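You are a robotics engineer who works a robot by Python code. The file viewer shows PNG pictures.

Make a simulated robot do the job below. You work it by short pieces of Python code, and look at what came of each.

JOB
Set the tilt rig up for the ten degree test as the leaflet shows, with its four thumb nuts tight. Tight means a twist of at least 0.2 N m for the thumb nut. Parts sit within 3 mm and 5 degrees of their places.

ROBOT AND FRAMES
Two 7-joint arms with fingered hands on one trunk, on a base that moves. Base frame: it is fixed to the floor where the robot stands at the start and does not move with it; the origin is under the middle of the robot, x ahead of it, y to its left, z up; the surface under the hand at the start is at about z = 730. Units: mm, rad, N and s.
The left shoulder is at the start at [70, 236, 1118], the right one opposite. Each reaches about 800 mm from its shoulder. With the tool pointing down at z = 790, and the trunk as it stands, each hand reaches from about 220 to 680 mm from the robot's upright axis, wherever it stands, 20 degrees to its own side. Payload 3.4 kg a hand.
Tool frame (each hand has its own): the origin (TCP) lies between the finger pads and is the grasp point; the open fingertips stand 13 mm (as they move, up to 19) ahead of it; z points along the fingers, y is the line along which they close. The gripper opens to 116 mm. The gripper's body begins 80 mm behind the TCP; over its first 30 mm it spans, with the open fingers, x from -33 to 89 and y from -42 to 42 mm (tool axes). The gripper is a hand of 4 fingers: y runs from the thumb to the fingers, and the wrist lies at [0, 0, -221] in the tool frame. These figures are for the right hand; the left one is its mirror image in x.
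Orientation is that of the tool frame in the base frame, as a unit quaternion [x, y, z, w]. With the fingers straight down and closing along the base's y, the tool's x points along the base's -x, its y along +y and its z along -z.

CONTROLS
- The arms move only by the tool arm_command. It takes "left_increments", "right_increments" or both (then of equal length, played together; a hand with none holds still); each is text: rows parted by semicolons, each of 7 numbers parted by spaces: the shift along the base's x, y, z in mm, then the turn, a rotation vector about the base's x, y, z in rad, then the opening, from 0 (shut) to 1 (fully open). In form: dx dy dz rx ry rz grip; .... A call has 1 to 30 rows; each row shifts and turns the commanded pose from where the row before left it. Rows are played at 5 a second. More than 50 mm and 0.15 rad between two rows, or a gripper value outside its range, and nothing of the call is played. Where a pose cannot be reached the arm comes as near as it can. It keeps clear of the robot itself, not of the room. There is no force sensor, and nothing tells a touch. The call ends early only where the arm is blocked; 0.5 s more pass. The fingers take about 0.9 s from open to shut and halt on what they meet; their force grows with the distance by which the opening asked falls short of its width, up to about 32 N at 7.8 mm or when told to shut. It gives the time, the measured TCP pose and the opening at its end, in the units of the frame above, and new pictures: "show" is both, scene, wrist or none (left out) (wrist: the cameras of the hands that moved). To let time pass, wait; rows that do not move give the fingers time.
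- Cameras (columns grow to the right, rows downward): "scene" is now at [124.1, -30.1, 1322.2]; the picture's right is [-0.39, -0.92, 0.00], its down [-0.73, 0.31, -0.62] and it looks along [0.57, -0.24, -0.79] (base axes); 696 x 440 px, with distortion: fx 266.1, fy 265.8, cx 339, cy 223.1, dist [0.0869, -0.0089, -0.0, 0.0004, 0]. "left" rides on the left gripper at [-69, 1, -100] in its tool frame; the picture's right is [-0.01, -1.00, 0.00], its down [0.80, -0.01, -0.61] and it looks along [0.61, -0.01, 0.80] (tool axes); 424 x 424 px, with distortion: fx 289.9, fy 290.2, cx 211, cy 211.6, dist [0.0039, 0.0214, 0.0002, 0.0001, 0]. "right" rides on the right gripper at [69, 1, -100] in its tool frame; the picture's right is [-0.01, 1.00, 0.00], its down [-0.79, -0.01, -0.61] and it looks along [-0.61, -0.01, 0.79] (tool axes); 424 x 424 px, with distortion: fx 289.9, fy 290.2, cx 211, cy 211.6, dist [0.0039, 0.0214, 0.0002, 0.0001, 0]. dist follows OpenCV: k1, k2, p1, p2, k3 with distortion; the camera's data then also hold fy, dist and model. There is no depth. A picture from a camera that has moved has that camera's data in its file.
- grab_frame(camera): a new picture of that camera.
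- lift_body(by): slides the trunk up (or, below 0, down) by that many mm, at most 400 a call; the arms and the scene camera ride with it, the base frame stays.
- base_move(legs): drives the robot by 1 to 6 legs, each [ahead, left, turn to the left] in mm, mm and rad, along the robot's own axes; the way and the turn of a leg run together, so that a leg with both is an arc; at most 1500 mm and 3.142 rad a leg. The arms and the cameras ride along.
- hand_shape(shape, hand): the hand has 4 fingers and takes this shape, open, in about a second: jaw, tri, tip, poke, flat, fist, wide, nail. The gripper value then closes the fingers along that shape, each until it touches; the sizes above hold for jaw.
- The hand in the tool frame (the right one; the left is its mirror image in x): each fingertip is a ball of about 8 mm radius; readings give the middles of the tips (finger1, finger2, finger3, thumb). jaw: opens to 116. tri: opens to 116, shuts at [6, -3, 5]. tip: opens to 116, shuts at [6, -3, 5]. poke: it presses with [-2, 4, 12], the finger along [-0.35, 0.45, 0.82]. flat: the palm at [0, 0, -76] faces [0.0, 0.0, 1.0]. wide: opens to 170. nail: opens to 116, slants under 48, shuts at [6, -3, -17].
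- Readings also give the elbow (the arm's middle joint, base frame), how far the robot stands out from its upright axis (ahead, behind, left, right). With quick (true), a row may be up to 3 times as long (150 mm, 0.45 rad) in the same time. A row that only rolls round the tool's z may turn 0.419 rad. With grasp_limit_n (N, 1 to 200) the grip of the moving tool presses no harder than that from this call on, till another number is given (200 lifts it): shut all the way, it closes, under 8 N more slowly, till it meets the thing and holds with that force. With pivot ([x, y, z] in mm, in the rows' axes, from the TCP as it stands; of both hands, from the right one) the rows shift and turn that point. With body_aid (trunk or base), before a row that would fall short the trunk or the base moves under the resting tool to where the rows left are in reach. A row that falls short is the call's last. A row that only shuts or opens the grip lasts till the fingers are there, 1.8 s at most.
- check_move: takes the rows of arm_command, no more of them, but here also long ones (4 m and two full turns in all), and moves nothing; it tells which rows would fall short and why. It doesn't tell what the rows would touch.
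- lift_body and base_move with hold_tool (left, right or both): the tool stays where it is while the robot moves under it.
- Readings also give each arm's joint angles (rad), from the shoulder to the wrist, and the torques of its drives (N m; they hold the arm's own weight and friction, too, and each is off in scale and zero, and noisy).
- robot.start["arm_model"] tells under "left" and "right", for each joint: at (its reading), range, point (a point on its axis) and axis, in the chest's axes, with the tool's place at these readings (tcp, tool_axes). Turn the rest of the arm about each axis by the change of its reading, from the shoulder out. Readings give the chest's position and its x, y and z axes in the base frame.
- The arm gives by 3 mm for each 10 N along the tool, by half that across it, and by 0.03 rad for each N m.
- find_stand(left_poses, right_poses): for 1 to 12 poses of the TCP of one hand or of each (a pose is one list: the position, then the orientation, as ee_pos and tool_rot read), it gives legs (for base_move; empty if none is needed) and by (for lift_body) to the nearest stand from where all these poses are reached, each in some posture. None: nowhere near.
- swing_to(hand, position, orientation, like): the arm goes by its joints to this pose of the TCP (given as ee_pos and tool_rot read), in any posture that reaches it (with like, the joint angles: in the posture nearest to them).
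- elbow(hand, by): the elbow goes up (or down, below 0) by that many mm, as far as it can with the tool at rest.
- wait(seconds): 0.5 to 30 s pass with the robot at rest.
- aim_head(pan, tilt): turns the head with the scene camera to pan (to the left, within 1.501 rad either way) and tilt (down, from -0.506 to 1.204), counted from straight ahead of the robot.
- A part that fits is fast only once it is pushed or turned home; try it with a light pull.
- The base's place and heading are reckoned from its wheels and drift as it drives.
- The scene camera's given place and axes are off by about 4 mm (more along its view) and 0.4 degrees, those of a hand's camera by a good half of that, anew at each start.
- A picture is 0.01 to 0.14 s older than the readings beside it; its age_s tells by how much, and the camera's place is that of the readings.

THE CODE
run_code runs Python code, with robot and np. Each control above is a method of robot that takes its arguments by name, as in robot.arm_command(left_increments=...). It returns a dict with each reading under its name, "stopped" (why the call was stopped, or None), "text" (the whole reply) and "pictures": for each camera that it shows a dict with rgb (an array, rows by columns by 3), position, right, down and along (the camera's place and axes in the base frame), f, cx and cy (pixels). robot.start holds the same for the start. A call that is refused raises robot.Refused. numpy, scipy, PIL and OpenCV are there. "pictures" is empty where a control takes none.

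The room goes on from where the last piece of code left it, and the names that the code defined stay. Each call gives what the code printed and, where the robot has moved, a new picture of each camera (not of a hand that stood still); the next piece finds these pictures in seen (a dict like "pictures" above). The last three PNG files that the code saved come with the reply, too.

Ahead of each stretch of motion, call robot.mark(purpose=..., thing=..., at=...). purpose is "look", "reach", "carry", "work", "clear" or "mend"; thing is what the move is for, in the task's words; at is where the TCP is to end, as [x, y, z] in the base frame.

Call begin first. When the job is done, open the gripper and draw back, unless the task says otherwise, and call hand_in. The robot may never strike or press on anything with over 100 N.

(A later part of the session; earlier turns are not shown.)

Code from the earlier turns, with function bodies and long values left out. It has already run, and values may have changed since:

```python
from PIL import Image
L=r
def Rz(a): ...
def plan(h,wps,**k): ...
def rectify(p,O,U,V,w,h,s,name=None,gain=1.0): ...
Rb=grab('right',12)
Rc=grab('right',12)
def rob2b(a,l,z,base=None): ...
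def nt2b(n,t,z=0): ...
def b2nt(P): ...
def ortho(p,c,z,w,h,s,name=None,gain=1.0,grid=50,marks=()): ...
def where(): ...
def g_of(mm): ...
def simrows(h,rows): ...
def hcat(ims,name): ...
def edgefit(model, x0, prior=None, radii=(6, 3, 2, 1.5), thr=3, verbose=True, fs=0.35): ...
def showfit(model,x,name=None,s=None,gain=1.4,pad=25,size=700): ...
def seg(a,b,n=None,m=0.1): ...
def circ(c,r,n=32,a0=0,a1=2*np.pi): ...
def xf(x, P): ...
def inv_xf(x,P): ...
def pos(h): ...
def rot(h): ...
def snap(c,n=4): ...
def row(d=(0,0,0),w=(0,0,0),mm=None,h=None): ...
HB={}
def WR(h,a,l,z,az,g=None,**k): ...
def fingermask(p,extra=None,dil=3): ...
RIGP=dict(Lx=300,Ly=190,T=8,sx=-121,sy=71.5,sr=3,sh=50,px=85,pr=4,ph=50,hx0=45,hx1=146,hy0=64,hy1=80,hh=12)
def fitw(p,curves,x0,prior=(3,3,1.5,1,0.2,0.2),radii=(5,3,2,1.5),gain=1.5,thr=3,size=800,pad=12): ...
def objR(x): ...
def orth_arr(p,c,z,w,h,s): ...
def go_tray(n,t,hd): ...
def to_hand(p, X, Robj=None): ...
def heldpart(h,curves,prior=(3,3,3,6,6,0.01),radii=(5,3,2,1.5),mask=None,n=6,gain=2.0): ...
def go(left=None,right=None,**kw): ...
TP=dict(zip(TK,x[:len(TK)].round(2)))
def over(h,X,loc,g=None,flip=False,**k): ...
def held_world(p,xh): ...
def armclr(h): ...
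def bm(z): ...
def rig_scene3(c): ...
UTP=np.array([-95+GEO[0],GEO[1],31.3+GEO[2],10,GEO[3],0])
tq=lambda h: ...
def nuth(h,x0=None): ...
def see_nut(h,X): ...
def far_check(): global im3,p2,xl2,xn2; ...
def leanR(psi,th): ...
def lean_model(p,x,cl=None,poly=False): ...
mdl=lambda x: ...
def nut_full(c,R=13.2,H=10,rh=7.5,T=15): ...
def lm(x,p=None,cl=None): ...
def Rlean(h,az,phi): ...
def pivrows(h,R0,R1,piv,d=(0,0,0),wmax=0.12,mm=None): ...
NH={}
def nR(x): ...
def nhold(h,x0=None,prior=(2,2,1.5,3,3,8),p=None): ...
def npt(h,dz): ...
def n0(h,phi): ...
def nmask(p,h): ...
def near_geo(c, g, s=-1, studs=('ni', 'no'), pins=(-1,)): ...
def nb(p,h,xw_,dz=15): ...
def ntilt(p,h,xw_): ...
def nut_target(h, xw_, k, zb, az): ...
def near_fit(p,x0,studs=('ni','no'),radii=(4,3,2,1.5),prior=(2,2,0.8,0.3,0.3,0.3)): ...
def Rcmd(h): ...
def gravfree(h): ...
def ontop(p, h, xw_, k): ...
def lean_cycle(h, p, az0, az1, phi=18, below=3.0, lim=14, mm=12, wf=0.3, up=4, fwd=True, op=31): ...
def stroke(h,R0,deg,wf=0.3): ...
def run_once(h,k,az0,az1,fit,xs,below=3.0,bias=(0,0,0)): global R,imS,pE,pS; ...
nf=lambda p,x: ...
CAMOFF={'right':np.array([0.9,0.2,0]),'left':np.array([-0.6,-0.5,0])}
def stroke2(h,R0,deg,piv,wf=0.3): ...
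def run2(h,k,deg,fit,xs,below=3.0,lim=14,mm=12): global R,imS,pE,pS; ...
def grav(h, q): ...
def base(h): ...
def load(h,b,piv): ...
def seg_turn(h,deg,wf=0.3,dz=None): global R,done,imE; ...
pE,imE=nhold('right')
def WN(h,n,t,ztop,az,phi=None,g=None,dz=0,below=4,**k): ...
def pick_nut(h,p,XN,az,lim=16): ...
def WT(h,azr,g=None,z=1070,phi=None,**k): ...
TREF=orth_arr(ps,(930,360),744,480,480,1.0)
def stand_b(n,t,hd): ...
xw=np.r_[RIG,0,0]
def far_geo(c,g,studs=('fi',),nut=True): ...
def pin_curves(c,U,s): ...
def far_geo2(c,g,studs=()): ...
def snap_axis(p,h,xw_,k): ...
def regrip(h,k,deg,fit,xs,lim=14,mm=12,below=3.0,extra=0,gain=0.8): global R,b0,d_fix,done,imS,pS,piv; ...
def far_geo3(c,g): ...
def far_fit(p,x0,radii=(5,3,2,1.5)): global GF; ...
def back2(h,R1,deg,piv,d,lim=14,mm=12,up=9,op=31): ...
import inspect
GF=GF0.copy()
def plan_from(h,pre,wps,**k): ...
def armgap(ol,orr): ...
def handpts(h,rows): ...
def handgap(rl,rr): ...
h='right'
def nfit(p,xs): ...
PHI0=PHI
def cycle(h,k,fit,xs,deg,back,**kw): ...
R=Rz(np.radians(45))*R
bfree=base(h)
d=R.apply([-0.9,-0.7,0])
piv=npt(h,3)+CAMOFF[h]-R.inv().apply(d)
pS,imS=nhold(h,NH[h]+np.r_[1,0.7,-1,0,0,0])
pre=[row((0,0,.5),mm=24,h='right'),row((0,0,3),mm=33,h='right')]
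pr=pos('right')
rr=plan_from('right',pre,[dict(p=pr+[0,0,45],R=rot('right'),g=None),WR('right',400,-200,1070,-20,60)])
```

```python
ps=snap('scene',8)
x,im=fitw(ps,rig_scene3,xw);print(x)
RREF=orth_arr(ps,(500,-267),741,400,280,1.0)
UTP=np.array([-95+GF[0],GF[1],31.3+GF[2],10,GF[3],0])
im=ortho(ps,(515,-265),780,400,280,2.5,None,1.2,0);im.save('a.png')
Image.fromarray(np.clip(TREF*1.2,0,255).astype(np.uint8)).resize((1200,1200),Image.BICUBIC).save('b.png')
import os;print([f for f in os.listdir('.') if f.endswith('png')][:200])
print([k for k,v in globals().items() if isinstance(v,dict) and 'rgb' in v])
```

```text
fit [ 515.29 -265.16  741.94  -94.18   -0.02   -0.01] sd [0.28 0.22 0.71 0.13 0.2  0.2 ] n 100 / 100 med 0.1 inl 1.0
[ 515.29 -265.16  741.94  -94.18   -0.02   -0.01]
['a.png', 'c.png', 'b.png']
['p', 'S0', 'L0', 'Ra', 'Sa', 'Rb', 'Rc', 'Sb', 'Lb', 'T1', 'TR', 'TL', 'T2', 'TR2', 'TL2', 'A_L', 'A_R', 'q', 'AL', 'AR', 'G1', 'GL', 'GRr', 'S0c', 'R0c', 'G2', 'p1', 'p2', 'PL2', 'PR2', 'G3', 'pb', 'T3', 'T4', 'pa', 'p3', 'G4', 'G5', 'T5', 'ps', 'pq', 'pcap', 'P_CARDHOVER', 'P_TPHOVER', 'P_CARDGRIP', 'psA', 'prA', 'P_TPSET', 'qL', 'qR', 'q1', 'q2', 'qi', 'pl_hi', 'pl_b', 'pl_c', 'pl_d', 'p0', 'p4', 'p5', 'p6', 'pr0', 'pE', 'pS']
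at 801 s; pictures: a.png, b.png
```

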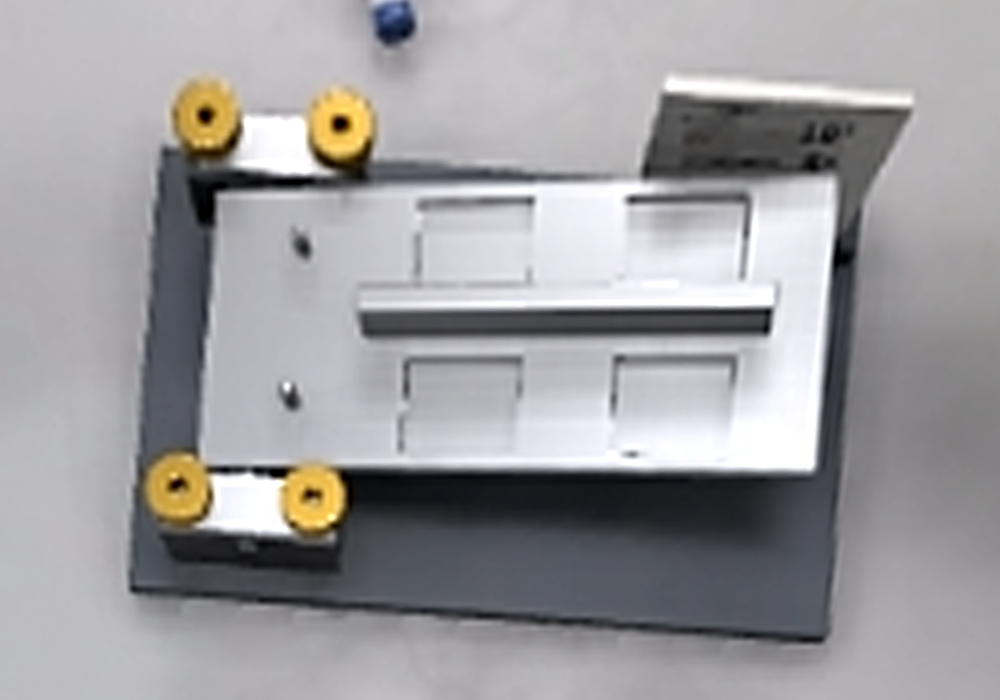

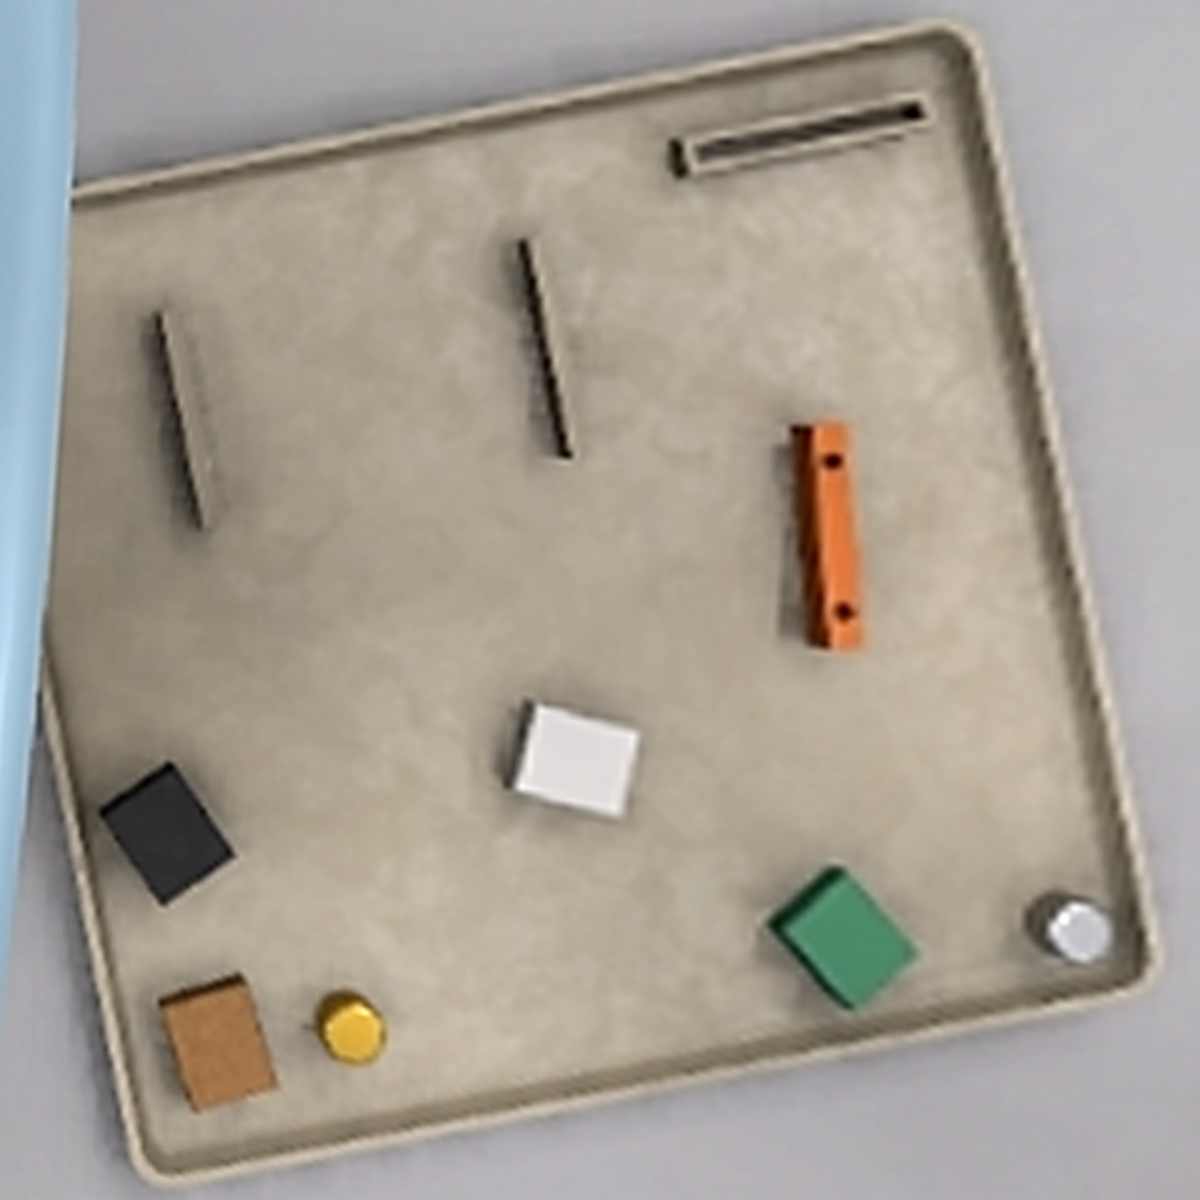

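```python
ims=[Image.fromarray(np.clip(globals()[k]['rgb'],0,255).astype(np.uint8)).resize((424,424) if globals()[k]['rgb'].shape[0]==424 else (670,424)) for k in ['L0','Lb','Ra','Rb']]
hcat(ims,'a.png')
ims=[Image.fromarray(np.clip(globals()[k]['rgb'],0,255).astype(np.uint8)).resize((424,424) if globals()[k]['rgb'].shape[0]==424 else (670,424)) for k in ['Rc','Sa','Sb']]
hcat(ims,'b.png');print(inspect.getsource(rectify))
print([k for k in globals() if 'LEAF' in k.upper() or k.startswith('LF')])
```

```text
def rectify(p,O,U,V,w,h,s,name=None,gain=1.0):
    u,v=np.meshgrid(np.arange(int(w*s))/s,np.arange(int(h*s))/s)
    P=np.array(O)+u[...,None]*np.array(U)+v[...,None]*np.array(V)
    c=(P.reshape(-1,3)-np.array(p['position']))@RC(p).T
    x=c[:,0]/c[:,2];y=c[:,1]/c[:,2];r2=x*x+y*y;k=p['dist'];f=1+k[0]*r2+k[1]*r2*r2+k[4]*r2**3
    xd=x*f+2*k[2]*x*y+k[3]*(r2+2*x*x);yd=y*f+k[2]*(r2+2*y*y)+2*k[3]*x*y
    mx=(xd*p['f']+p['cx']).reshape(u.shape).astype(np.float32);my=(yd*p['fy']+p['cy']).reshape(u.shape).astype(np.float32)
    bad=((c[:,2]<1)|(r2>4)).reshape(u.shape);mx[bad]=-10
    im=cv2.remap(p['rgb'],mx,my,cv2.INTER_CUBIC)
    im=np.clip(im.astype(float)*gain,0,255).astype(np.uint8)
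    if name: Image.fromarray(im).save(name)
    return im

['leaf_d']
at 801 s; pictures: a.png, b.png
```

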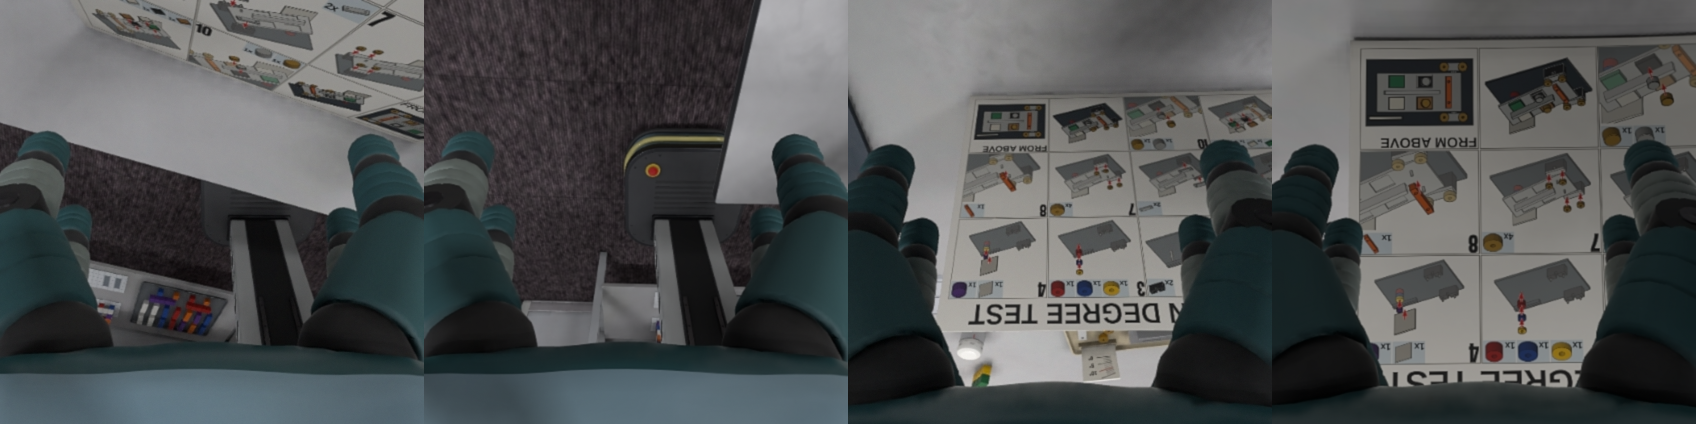

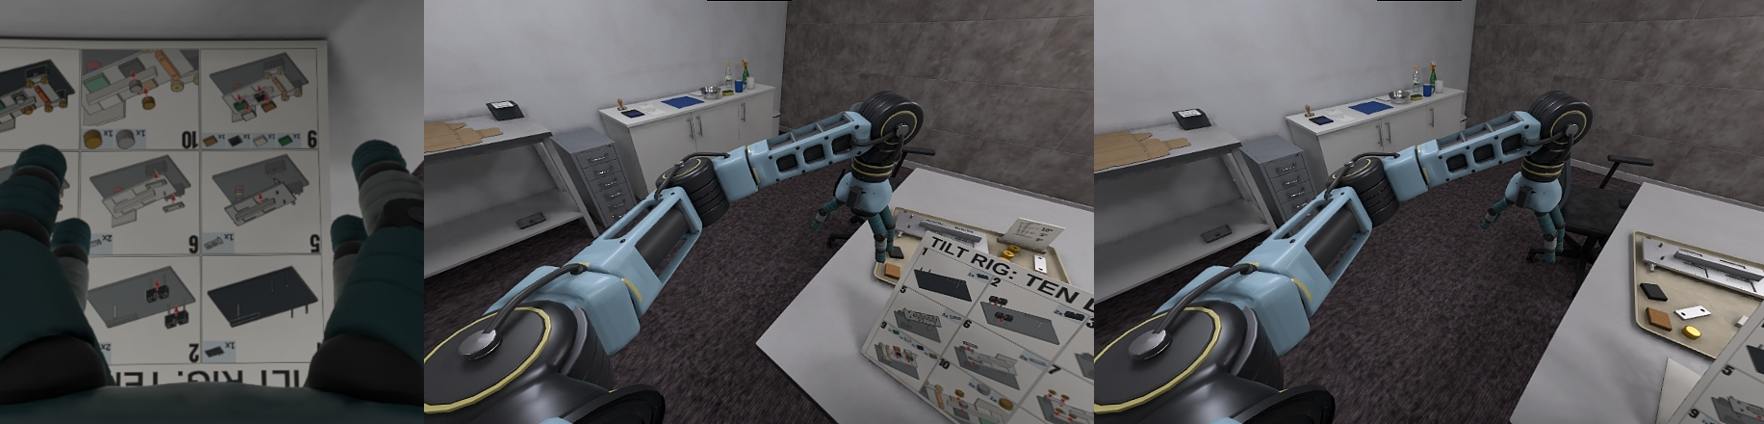

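```python
a=Image.fromarray(np.clip(Rb['rgb']*1.6,0,255).astype(np.uint8)).crop((80,45,335,155)).resize((1785,770),Image.LANCZOS).rotate(180);a.save('a.png')
a=Image.fromarray(np.clip(Rc['rgb']*1.6,0,255).astype(np.uint8)).crop((75,45,330,155)).resize((1785,770),Image.LANCZOS).rotate(180);a.save('b.png')
```

```text
at 801 s; pictures: a.png, b.png
```

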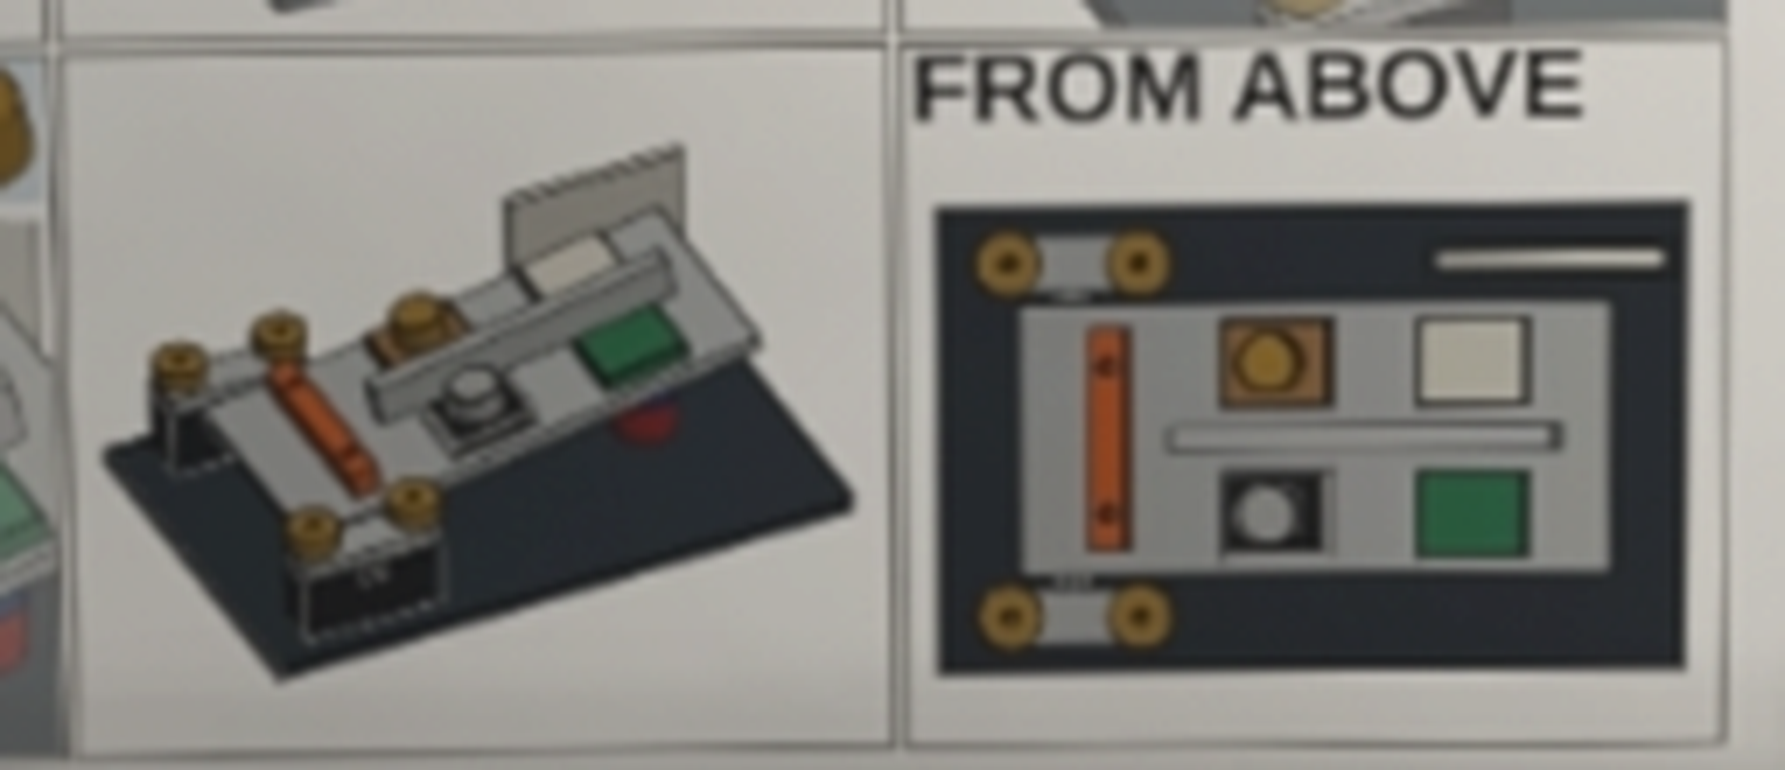

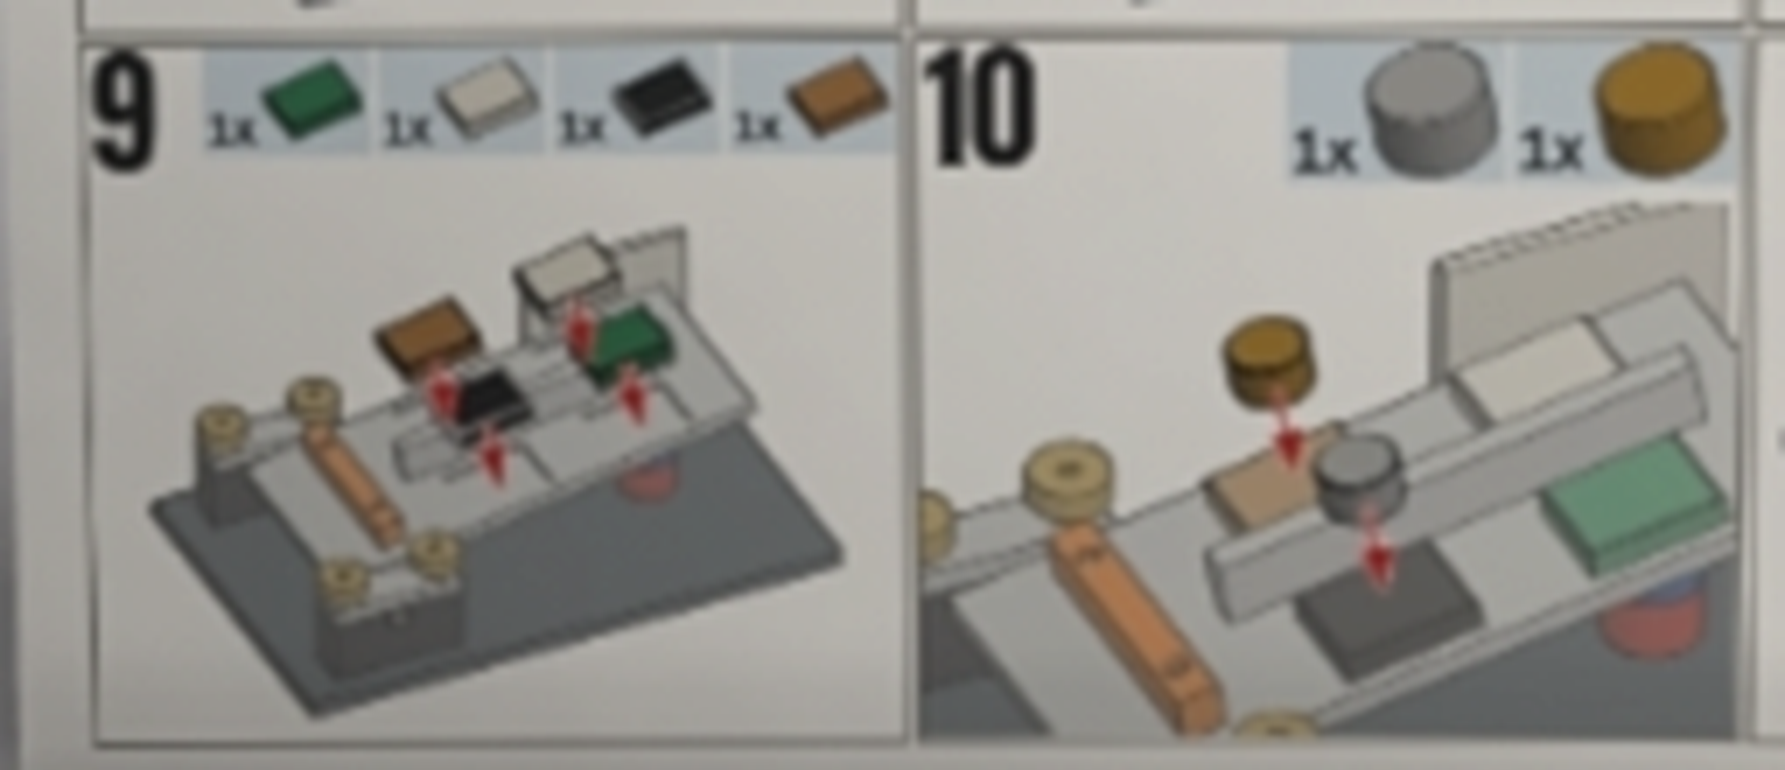

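```python
print(L.get('stands out'),[k for k in L])
robot.mark(purpose='reach',thing='orange bar and white pad in the tray',at=[float(v) for v in nt2b(956,268,745)])
ps=go_tray(1005,755,-93);print(where())
im=ortho(ps,(930,360),744,480,480,2.2,None,1.2,50);im.save('a.png')
```

```text
[494.0, 263.0, 547.0, 515.0] ['stopped', 'text', 'clock', 'left_ee_pos', 'left_tool_rot', 'left_finger_gap', 'left_shape', 'left_fingertips', 'left_joint angles', 'left_joint torques', 'left_elbow', 'right_ee_pos', 'right_tool_rot', 'right_finger_gap', 'right_shape', 'right_fingertips', 'right_joint angles', 'right_joint torques', 'right_elbow', "right joints allow a turn about the tool's z of", 'trunk travel left (down, up)', 'robot x, y, heading', 'stands out', 'chest position', 'chest axes', 'head pan, tilt', 'pictures']
match 0.97 1.7999999999999998
reg PSI -0.4778 ORG [-205.94  125.26    0.  ] res [0. 0. 0.]
robot [1010.77  743.44  -93.97]
[1010.77  743.44  -93.97]
at 811 s; pictures: scene, right, left, a.png
```

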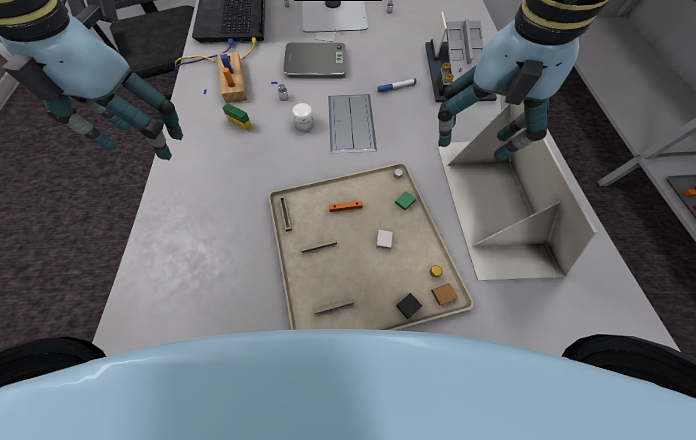

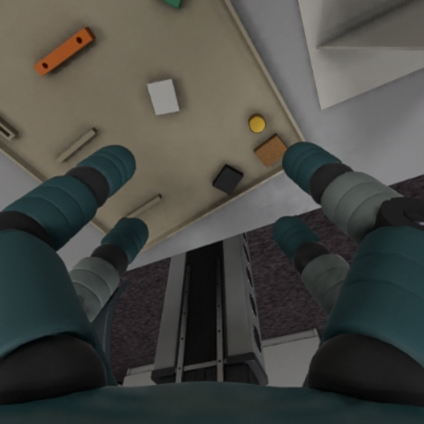

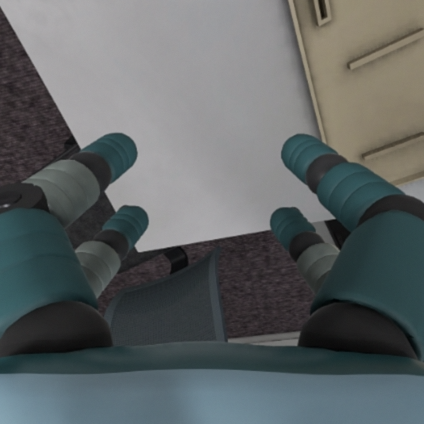

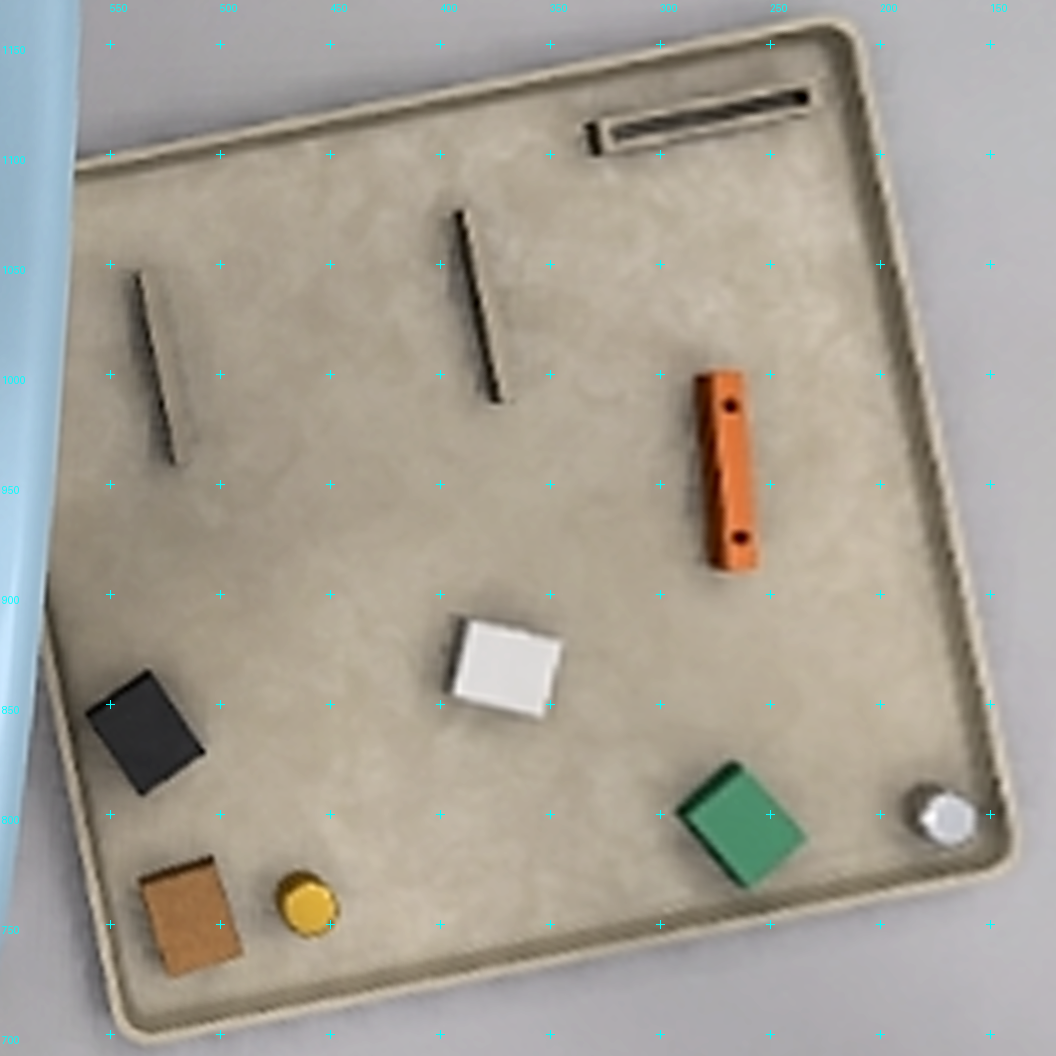

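```python
def box_curves(c,a,b,hh,n=(14,11),vert=True):
    # origin: centre of the top; x along the length
    out=[seg([-a,b,0],[a,b,0],n[0],0.08),seg([-a,-b,0],[a,-b,0],n[0],0.08),seg([a,-b,0],[a,b,0],n[1],0.1),seg([-a,-b,0],[-a,b,0],n[1],0.1)]
    vx=[s for s in(1,-1) if s*c[0]>a+0.15*abs(c[2])];vy=[s for s in(1,-1) if s*c[1]>b+0.15*abs(c[2])]
    for s in vx: out.append(seg([s*a,-b,-hh],[s*a,b,-hh],n[1],0.1))
    for s in vy: out.append(seg([-a,s*b,-hh],[a,s*b,-hh],n[0],0.08))
    if vert:
        for sx in(1,-1):
            for sy in(1,-1):
                if sx in vx or sy in vy: out.append(seg([sx*a,sy*b,0],[sx*a,sy*b,-hh],4,0.2))
    return out
def fit_box(pics,X0,dims,prior=(4,4,1,3,1,1,1),floor=None,radii=(4,3,2,1.5),extra=None,size=500,gain=1.4):
    # z: n,t,ztop,yaw,a,b,h ; with floor the top is floor+h
    cs=[inv_xf(np.r_[X0,0,0],q['position']) for q in pics]
    def pose(z): return np.r_[z[0],z[1],z[2] if floor is None else floor+z[6],z[3],0,0]
    def mdl(z):
        o=[]
        for q,c in zip(pics,cs):
            C0=box_curves(c,*dims);k=np.array([z[4]/dims[0],z[5]/dims[1],z[6]/dims[2]])
            o+=[(q,xf(pose(z),C*k)) for C in C0]+([(q,xf(pose(z),C)) for C in extra(c)] if extra else [])
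        return o
    z=edgefit(mdl,np.r_[X0,dims],prior=prior,radii=radii,thr=2);z[2]=pose(z)[2]
    return z,showfit(mdl,z,None,gain=gain,size=size,pad=10)
pr=snap('right',8);ps=snap('scene',8)
PADS={}
ims=[]
for k,X in dict(white=(866,369,743,-103.4),green=(794,261,743,41.5),black=(836,533,743,35),cork=(752,512,743,16.6)).items():
    z,im=fit_box([ps],np.array(X),(22,18,11),floor=732.4,size=380);PADS[k]=z;ims+=im
hcat(ims,'a.png');ims=[]
for k in('white','black','cork'):
    z,im=fit_box([pr],PADS[k][:4],(22,18,11),floor=732.4,size=380,radii=(6,4,3,2,1.5));ims+=im
holes=lambda c:[circ([s*30,0,0],3.3,10) for s in(1,-1)]
for q in(ps,pr):
    z,im=fit_box([q],np.array([956.3,268.3,748.5,4.9]),(45.5,7.25,16),floor=732.4,size=380,radii=(5,4,3,2,1.5),extra=holes);ims+=im
hcat(ims,'b.png')
```

```text
fit [ 866.03  369.13  743.   -103.64   21.33   17.58   10.45] sd [0.32 0.51 1.   0.9  0.3  0.23 0.98] n 69 / 69 med 0.09 inl 0.77
fit [792.99 260.96 743.    41.58  21.93  18.74  11.48] sd [0.33 0.43 1.   0.8  0.33 0.24 0.74] n 87 / 87 med 0.14 inl 0.85
fit [835.77 533.59 743.    34.19  22.22  18.21  10.61] sd [0.28 0.22 1.   0.7  0.29 0.18 0.98] n 69 / 69 med 0.08 inl 0.84
fit [751.38 512.07 743.    17.51  22.13  17.76  11.53] sd [0.33 0.25 1.   0.79 0.26 0.21 0.82] n 69 / 69 med 0.1 inl 0.93
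fit [ 866.36  372.37  742.85 -104.33   20.83   17.59    9.91] sd [0.25 0.18 1.   0.51 0.18 0.14 0.89] n 87 / 87 med 0.16 inl 0.67
fit [835.48 535.06 743.01  34.76  22.18  18.29  10.73] sd [0.21 0.33 1.   0.73 0.26 0.21 0.8 ] n 87 / 87 med 0.17 inl 0.67
fit [751.87 514.48 743.93  16.62  21.58  17.8   11.99] sd [0.17 0.31 1.   0.66 0.17 0.21 0.59] n 70 / 72 med 0.09 inl 0.9
fit [956.49 269.99 748.5    4.51  45.45   6.4   16.67] sd [0.26 0.55 1.   0.69 0.26 0.45 0.75] n 86 / 92 med 0.14 inl 0.8
fit [955.26 269.71 748.5    4.33  44.94   6.96  16.11] sd [0.28 0.09 1.   0.17 0.18 0.09 0.6 ] n 89 / 89 med 0.07 inl 1.0
at 811 s; pictures: a.png, b.png
```

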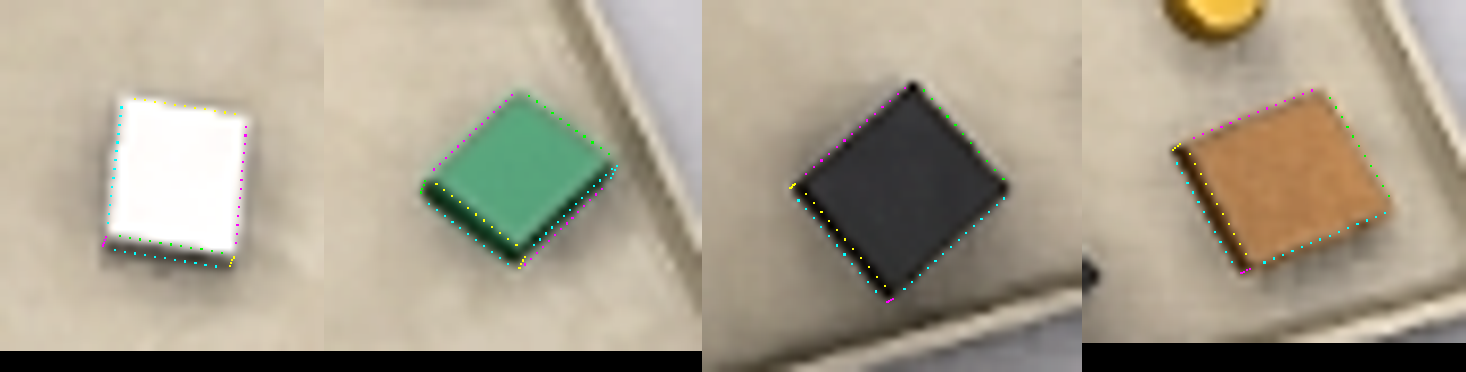

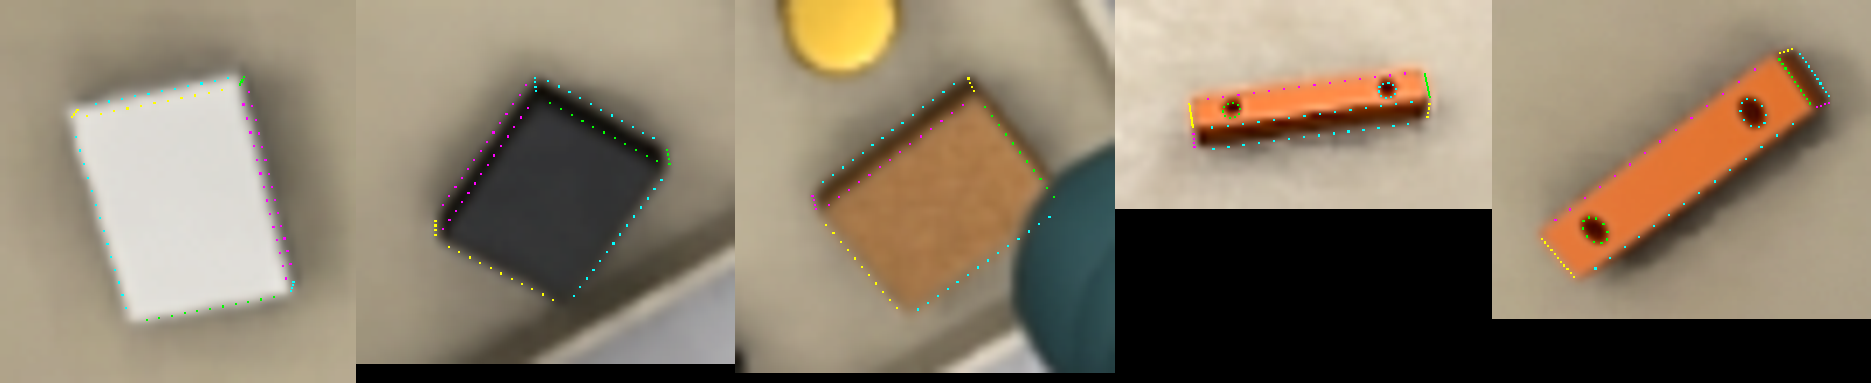

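```python
BAR=np.array([956.0,269.8,748.5,4.4,0,0]);BD=(45,7,16)
w=over('left',BAR,[0,0,40],36,flip=True)
rl=plan('left',[dict(p=w['p']+[0,0,60],R=w['R'],g=w['g']),w]);o=simrows('left',rl);print(handgap(rl,None))
robot.mark(purpose='reach',thing='orange bar',at=[float(v) for v in xf(BAR,[[0,0,0.5]])[0]])
if handgap(rl,None).min()>130:
    go(left=rl)
    p=snap('left',6);p['mask']=fingermask(p,dil=3)
    z,im=fit_box([p],BAR[:4],BD,prior=(4,4,1.5,2,0.01,0.3,0.5),radii=(8,5,3,2,1.5),extra=holes,size=700);im[0].save('a.png')
```

```text
left rows 12 err 0.0/0.000 clr 282 q [ 1.36  0.07 -1.85  1.19 -1.66  1.22 -1.83] elb [1215.  390. 1116.]
[449. 413. 374. 336. 298. 262. 232. 207. 190. 192. 198. 202.]
fit [957.19 270.49 747.41   4.32  45.     6.92  16.13] sd [0.08 0.05 0.21 0.1  0.01 0.05 0.37] n 89 / 89 med 0.08 inl 0.83
at 815 s; pictures: scene, left, a.png
```

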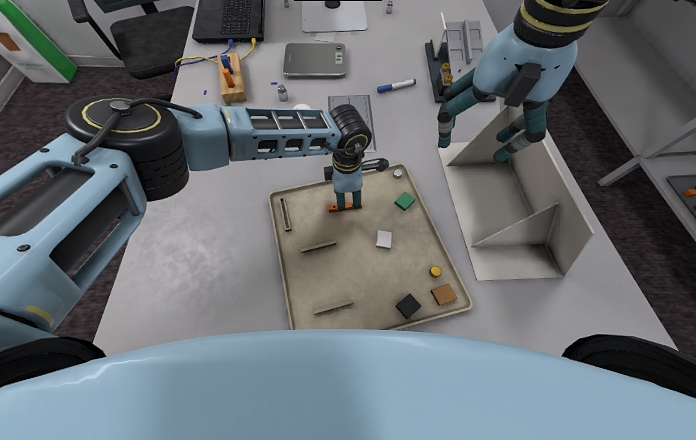

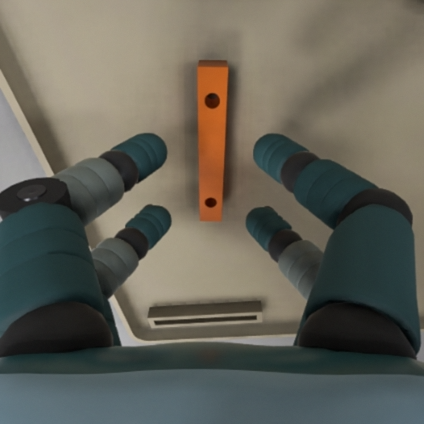

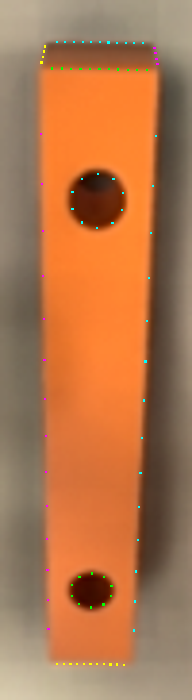

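```python
BAR=np.r_[z[:4],0,0]
w=over('left',BAR,[0,0,0.8],26,flip=True)
rl=plan('left',[dict(p=w['p']+[0,0,10],R=w['R'],g=g_of(30)),dict(w,v=14)])
go(left=rl+[row(mm=2,h='left')]*3,grasp_limit_n=16)
p=snap('left',6);print(L['left_fingertips'],L['left_finger_gap'],b2nt(pos('left')))
def bar_curves(c): return box_curves(c,*BD,n=(24,6))+[circ([s*30,0,0],3.6,14) for s in(1,-1)]
HB['left']=to_hand(p,xf(BAR,[[0,0,0]])[0],objR(BAR)*Rz(np.pi));print(HB['left'])
p,im=heldpart('left',bar_curves,prior=(2,2,2,3,3,3),gain=1.2);im.save('a.png')
```

```text
[[-19.2, 12.0, 3.6], [18.8, 12.7, 4.6], [19.4, -11.5, 5.0], [-19.1, -11.7, 3.9]] 10.3 [955.79 270.32 748.76]
[   1.41   -0.05    1.35    0.07   -0.5  -179.76]
fit [  -0.08    0.19    1.06    1.03    1.9  -179.8 ] sd [0.1  0.04 0.24 0.35 0.93 0.07] n 92 / 102 med 0.18 inl 1.0
at 817 s; pictures: scene, left, a.png
```

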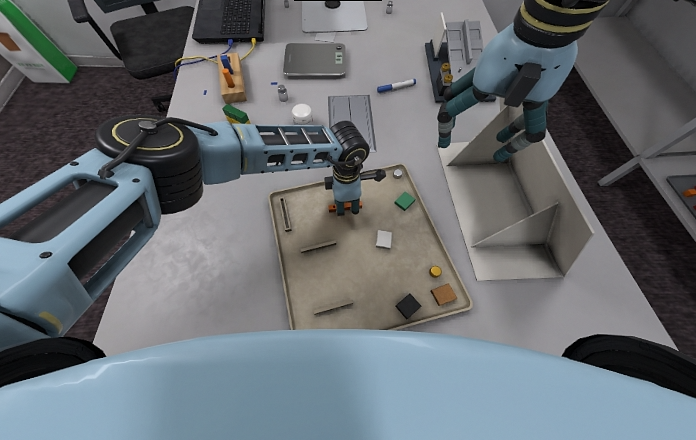

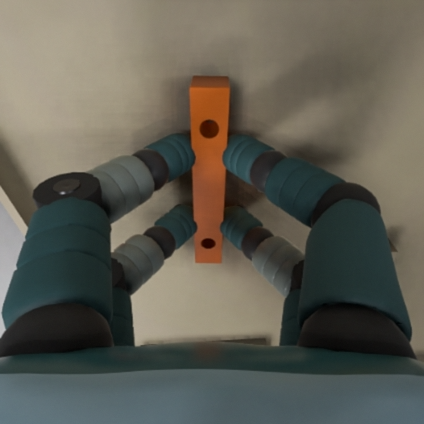

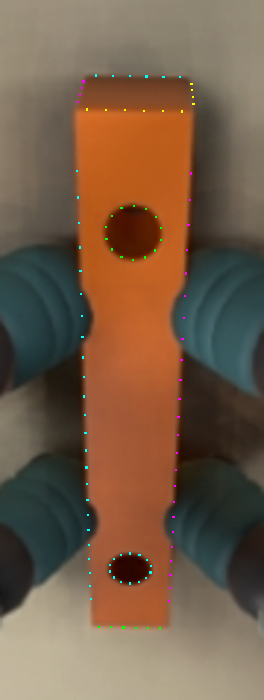

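```python
HB['left']=to_hand(p,xf(BAR,[[0,0,0]])[0],objR(BAR));HB['left'][:3]=[-0.08,0.19,1.06]
p,im=heldpart('left',bar_curves,prior=(2,2,2,3,3,3),gain=1.2)
PD=(22,18,12)
def pad_wp(h,X,az,phi,off,ztip,g=None,**k):
    R_=Rlean(h,az,phi);a=np.radians(az);s=1 if h=='right' else -1
    P_=nt2b(X[0]+off*np.cos(a),X[1]+off*np.sin(a),X[2]-PD[2]+ztip)
    return dict(p=P_-R_.apply([19*s,0,4.3]),R=R_,g=None if g is None else g_of(g),**k)
XW=np.array([866.2,370.7,744.2,-103.8])
pl=pos('left')
rl=plan('left',[dict(p=pl+[0,0,12],v=10),dict(p=pl+[0,0,90]),WR('left',400,200,1070,-10)])
w=pad_wp('right',XW,XW[3]+90,14,9,50,62)
rr=[row(h='right')]*7+plan('right',[dict(p=w['p']+[0,0,70],R=w['R'],g=w['g']),w])
print(handgap(rl,rr));o=simrows('left',rl);o=simrows('right',rr)
```

```text
fit [-0.09  0.19  1.05  1.3  -0.67  0.19] sd [0.1  0.04 0.24 0.61 0.22 0.08] n 92 / 102 med 0.19 inl 1.0
[217. 211. 200. 195. 193. 203. 220. 240. 263. 277. 289. 308. 328. 327. 312. 298. 287. 278. 272. 270. 275. 279. 282.]
left rows 14 err 0.0/0.000 clr 282 q [ 1.88  1.   -1.57  2.06 -1.29  1.73 -0.66] elb [1444.  478. 1236.]
right rows 23 err 0.0/0.000 clr 44 q [ 1.23  0.54 -1.77  1.82 -1.96  1.55 -1.6 ] elb [ 638.  464. 1097.]
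at 817 s; pictures: none, as the robot has not moved
```

```python
for az in(XW[3]+90,XW[3]-90):
    w=pad_wp('right',XW,az,14,9,50,62);w2=pad_wp('right',XW,az,14,9,9,54)
    o=simrows('right',plan('right',[dict(p=w['p']+[0,0,70],R=w['R'],g=w['g']),w,w2]));print([b2nt(x).round() for x in o[-1]['pts'][2:]])
print(b2nt(L['right_elbow']),L['chest position'],L['trunk travel left (down, up)'])
```

```text
right rows 17 err 0.0/0.000 clr 29 q [ 1.17  0.5  -1.81  1.73 -2.02  1.47 -1.62] elb [ 648.  466. 1079.]
[array([ 727.,  625., 1156.]), array([ 648.,  466., 1079.]), array([ 724.,  416., 1035.]), array([910., 360., 965.]), array([897., 363., 911.]), array([858., 373., 750.])]
right rows 15 err 0.0/0.000 clr 5 q [ 1.02  0.82 -1.65  1.91 -2.05  1.02  1.34] elb [ 577.  527. 1073.]
[array([ 707.,  646., 1154.]), array([ 577.,  527., 1073.]), array([ 646.,  467., 1029.]), array([822., 381., 965.]), array([835., 378., 911.]), array([874., 369., 750.])]
[ 548.92  530.61 1199.1 ] [1029.5, 322.3, 1183.1] [-687.0, 253.0]
at 817 s; pictures: none, as the robot has not moved
```

```python
AZW=XW[3]+90
robot.mark(purpose='reach',thing='white pad',at=[float(v) for v in pad_wp('right',XW,AZW,14,9,9)['p']])
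go(left=rl,right=rr,grasp_limit_n=16)
print(armclr('right'),b2nt(L['right_elbow']),L['left_finger_gap'])
p=snap('right',6);p['mask']=fingermask(p,dil=3)
z,im=fit_box([p],XW,PD,prior=(4,4,1.5,2,0.01,0.5,1.5),radii=(8,5,3,2,1.5),size=700,gain=1.0);im[0].save('a.png')
pL,im=heldpart('left',bar_curves,prior=(2,2,2,3,3,3),gain=1.2)
```

```text
40 [ 640.96  464.42 1094.8 ] 10.2
fit [ 864.6   371.45  742.7  -103.86   22.     18.14   10.49] sd [0.23 0.08 0.33 0.19 0.01 0.08 0.18] n 72 / 72 med 0.08 inl 1.0
fit [-0.25  0.16  0.95  1.4  -0.41  0.19] sd [0.09 0.04 0.22 0.73 0.21 0.08] n 89 / 102 med 0.14 inl 1.0
at 823 s; pictures: scene, right, left, a.png
```

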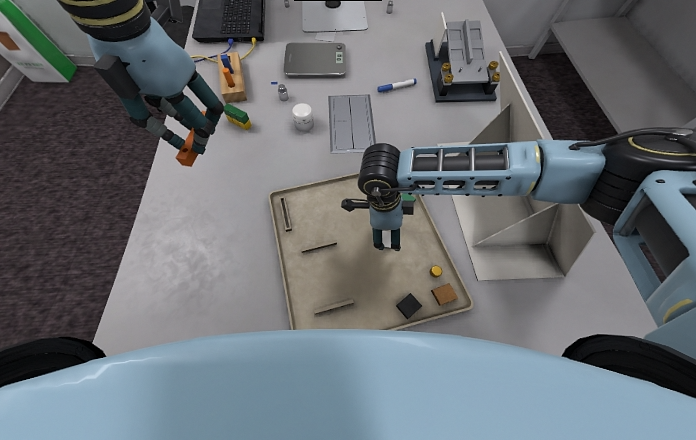

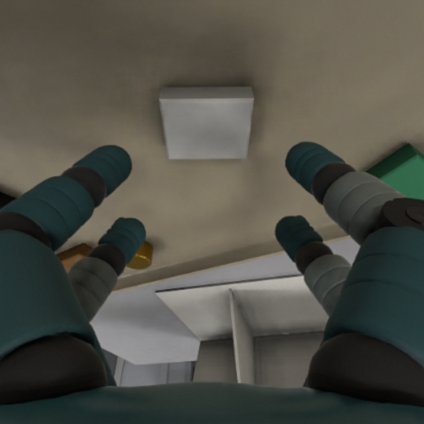

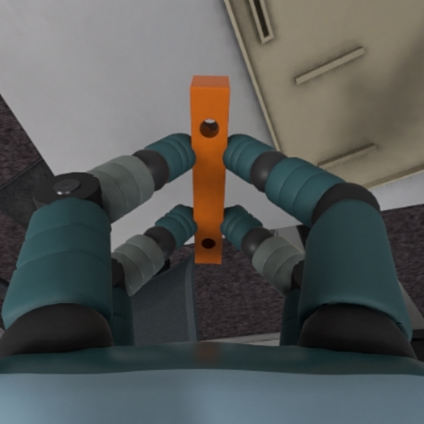

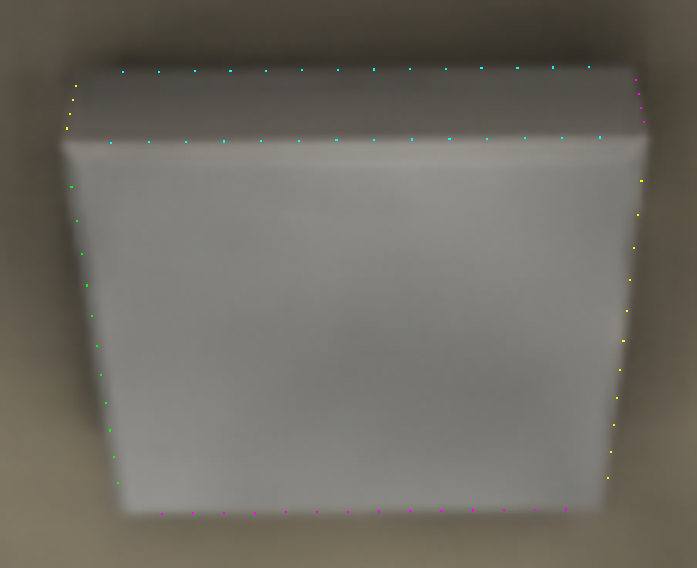

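```python
PD=(22,18,10.2);XW=z[:4].copy();AZW=XW[3]+90;h='right'
w=pad_wp(h,XW,AZW,14,9,9.0,53)
go(right=plan(h,[dict(p=w['p']+[0,0,10],R=w['R'],g=g_of(56)),dict(w,v=12)]))
def pad_curves(c): return box_curves(c,*PD)
def tips_rel(h,p,X):
    return inv_xf(np.r_[X[:4],0,0],p['tp']+p['tR'].apply(np.array(L[h+'_fingertips']))).round(1)
p=snap(h,6);p['mask']=fingermask(p,dil=3)
z,im=fit_box([p],XW,PD,prior=(3,3,1.5,2,0.01,0.01,0.01),radii=(6,4,3,2,1.5),size=700,gain=1.0);im[0].save('a.png')
print(tips_rel(h,p,z),armclr(h),base(h))
```

```text
fit [ 865.22  370.76  744.47 -103.92   22.     18.     10.2 ] sd [0.19 0.06 0.23 0.2  0.01 0.01 0.01] n 71 / 72 med 0.25 inl 0.85
[[ 32.5   7.7  -1.9]
 [ 33.6 -29.1   7.7]
 [-34.5 -30.    7. ]
 [-35.    6.7  -0.9]] 27 [ 6.81  1.49  1.89  0.89 -0.05 -0.21 -0.02]
at 824 s; pictures: scene, right, a.png
```

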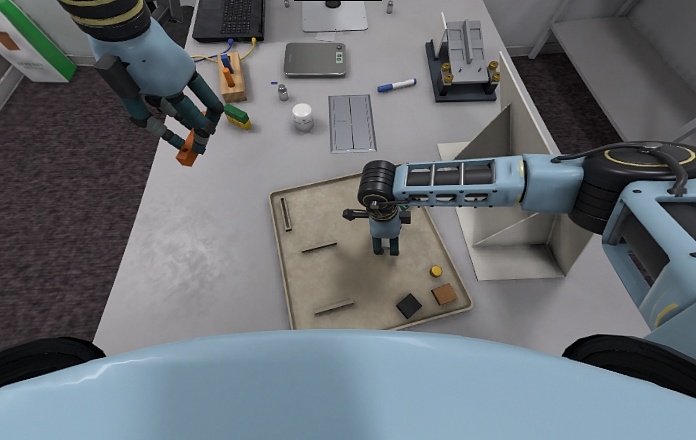

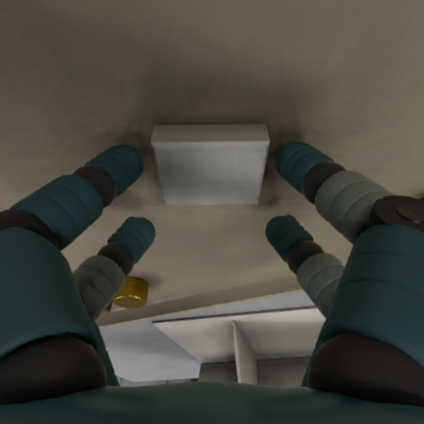

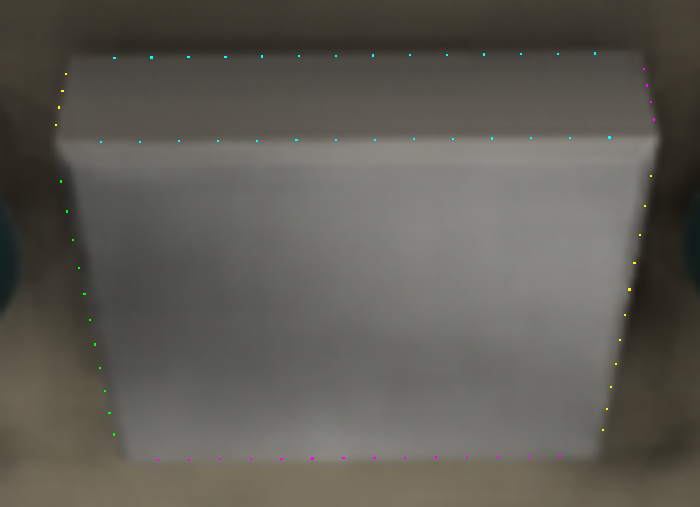

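```python
XW=z[:4].copy();d=objR(XW).apply([1.1,1.5,-1.0])
go(right=[row(d,mm=48,h=h)]+[row(mm=32,h=h)]*3,grasp_limit_n=12)
p=snap(h,6);print(tips_rel(h,p,XW),L['right_fingertips'],L['right_finger_gap'],base(h))
HB[h]=to_hand(p,xf(np.r_[XW,0,0],[[0,0,0]])[0],objR(XW));print(HB[h])
p,im=heldpart(h,pad_curves,prior=(2,2,2,3,3,3),gain=1.0);im.save('a.png');print(held_world(p,HB[h]))
```

```text
[[ 26.2   9.3  -1.7]
 [  9.7 -26.8  11.7]
 [-11.6 -25.7  11.3]
 [-28.7   8.6  -0.2]] [[18.8, 26.7, 5.2], [-19.4, 10.1, 1.1], [-18.2, -11.2, 1.2], [17.9, -28.2, 3.7]] 33.9 [ 6.89  1.47  1.78  0.32 -0.02 -0.18 -0.03]
[ 9.49  0.5   5.78 11.46 11.08 89.68]
fit [10.2   0.01  4.56 10.87 10.79 89.37] sd [0.12 0.06 0.23 0.45 0.46 0.28] n 58 / 72 med 0.17 inl 0.88
[ 866.3   371.    745.47 -103.56   -0.56   -0.14]
at 826 s; pictures: scene, right, a.png
```

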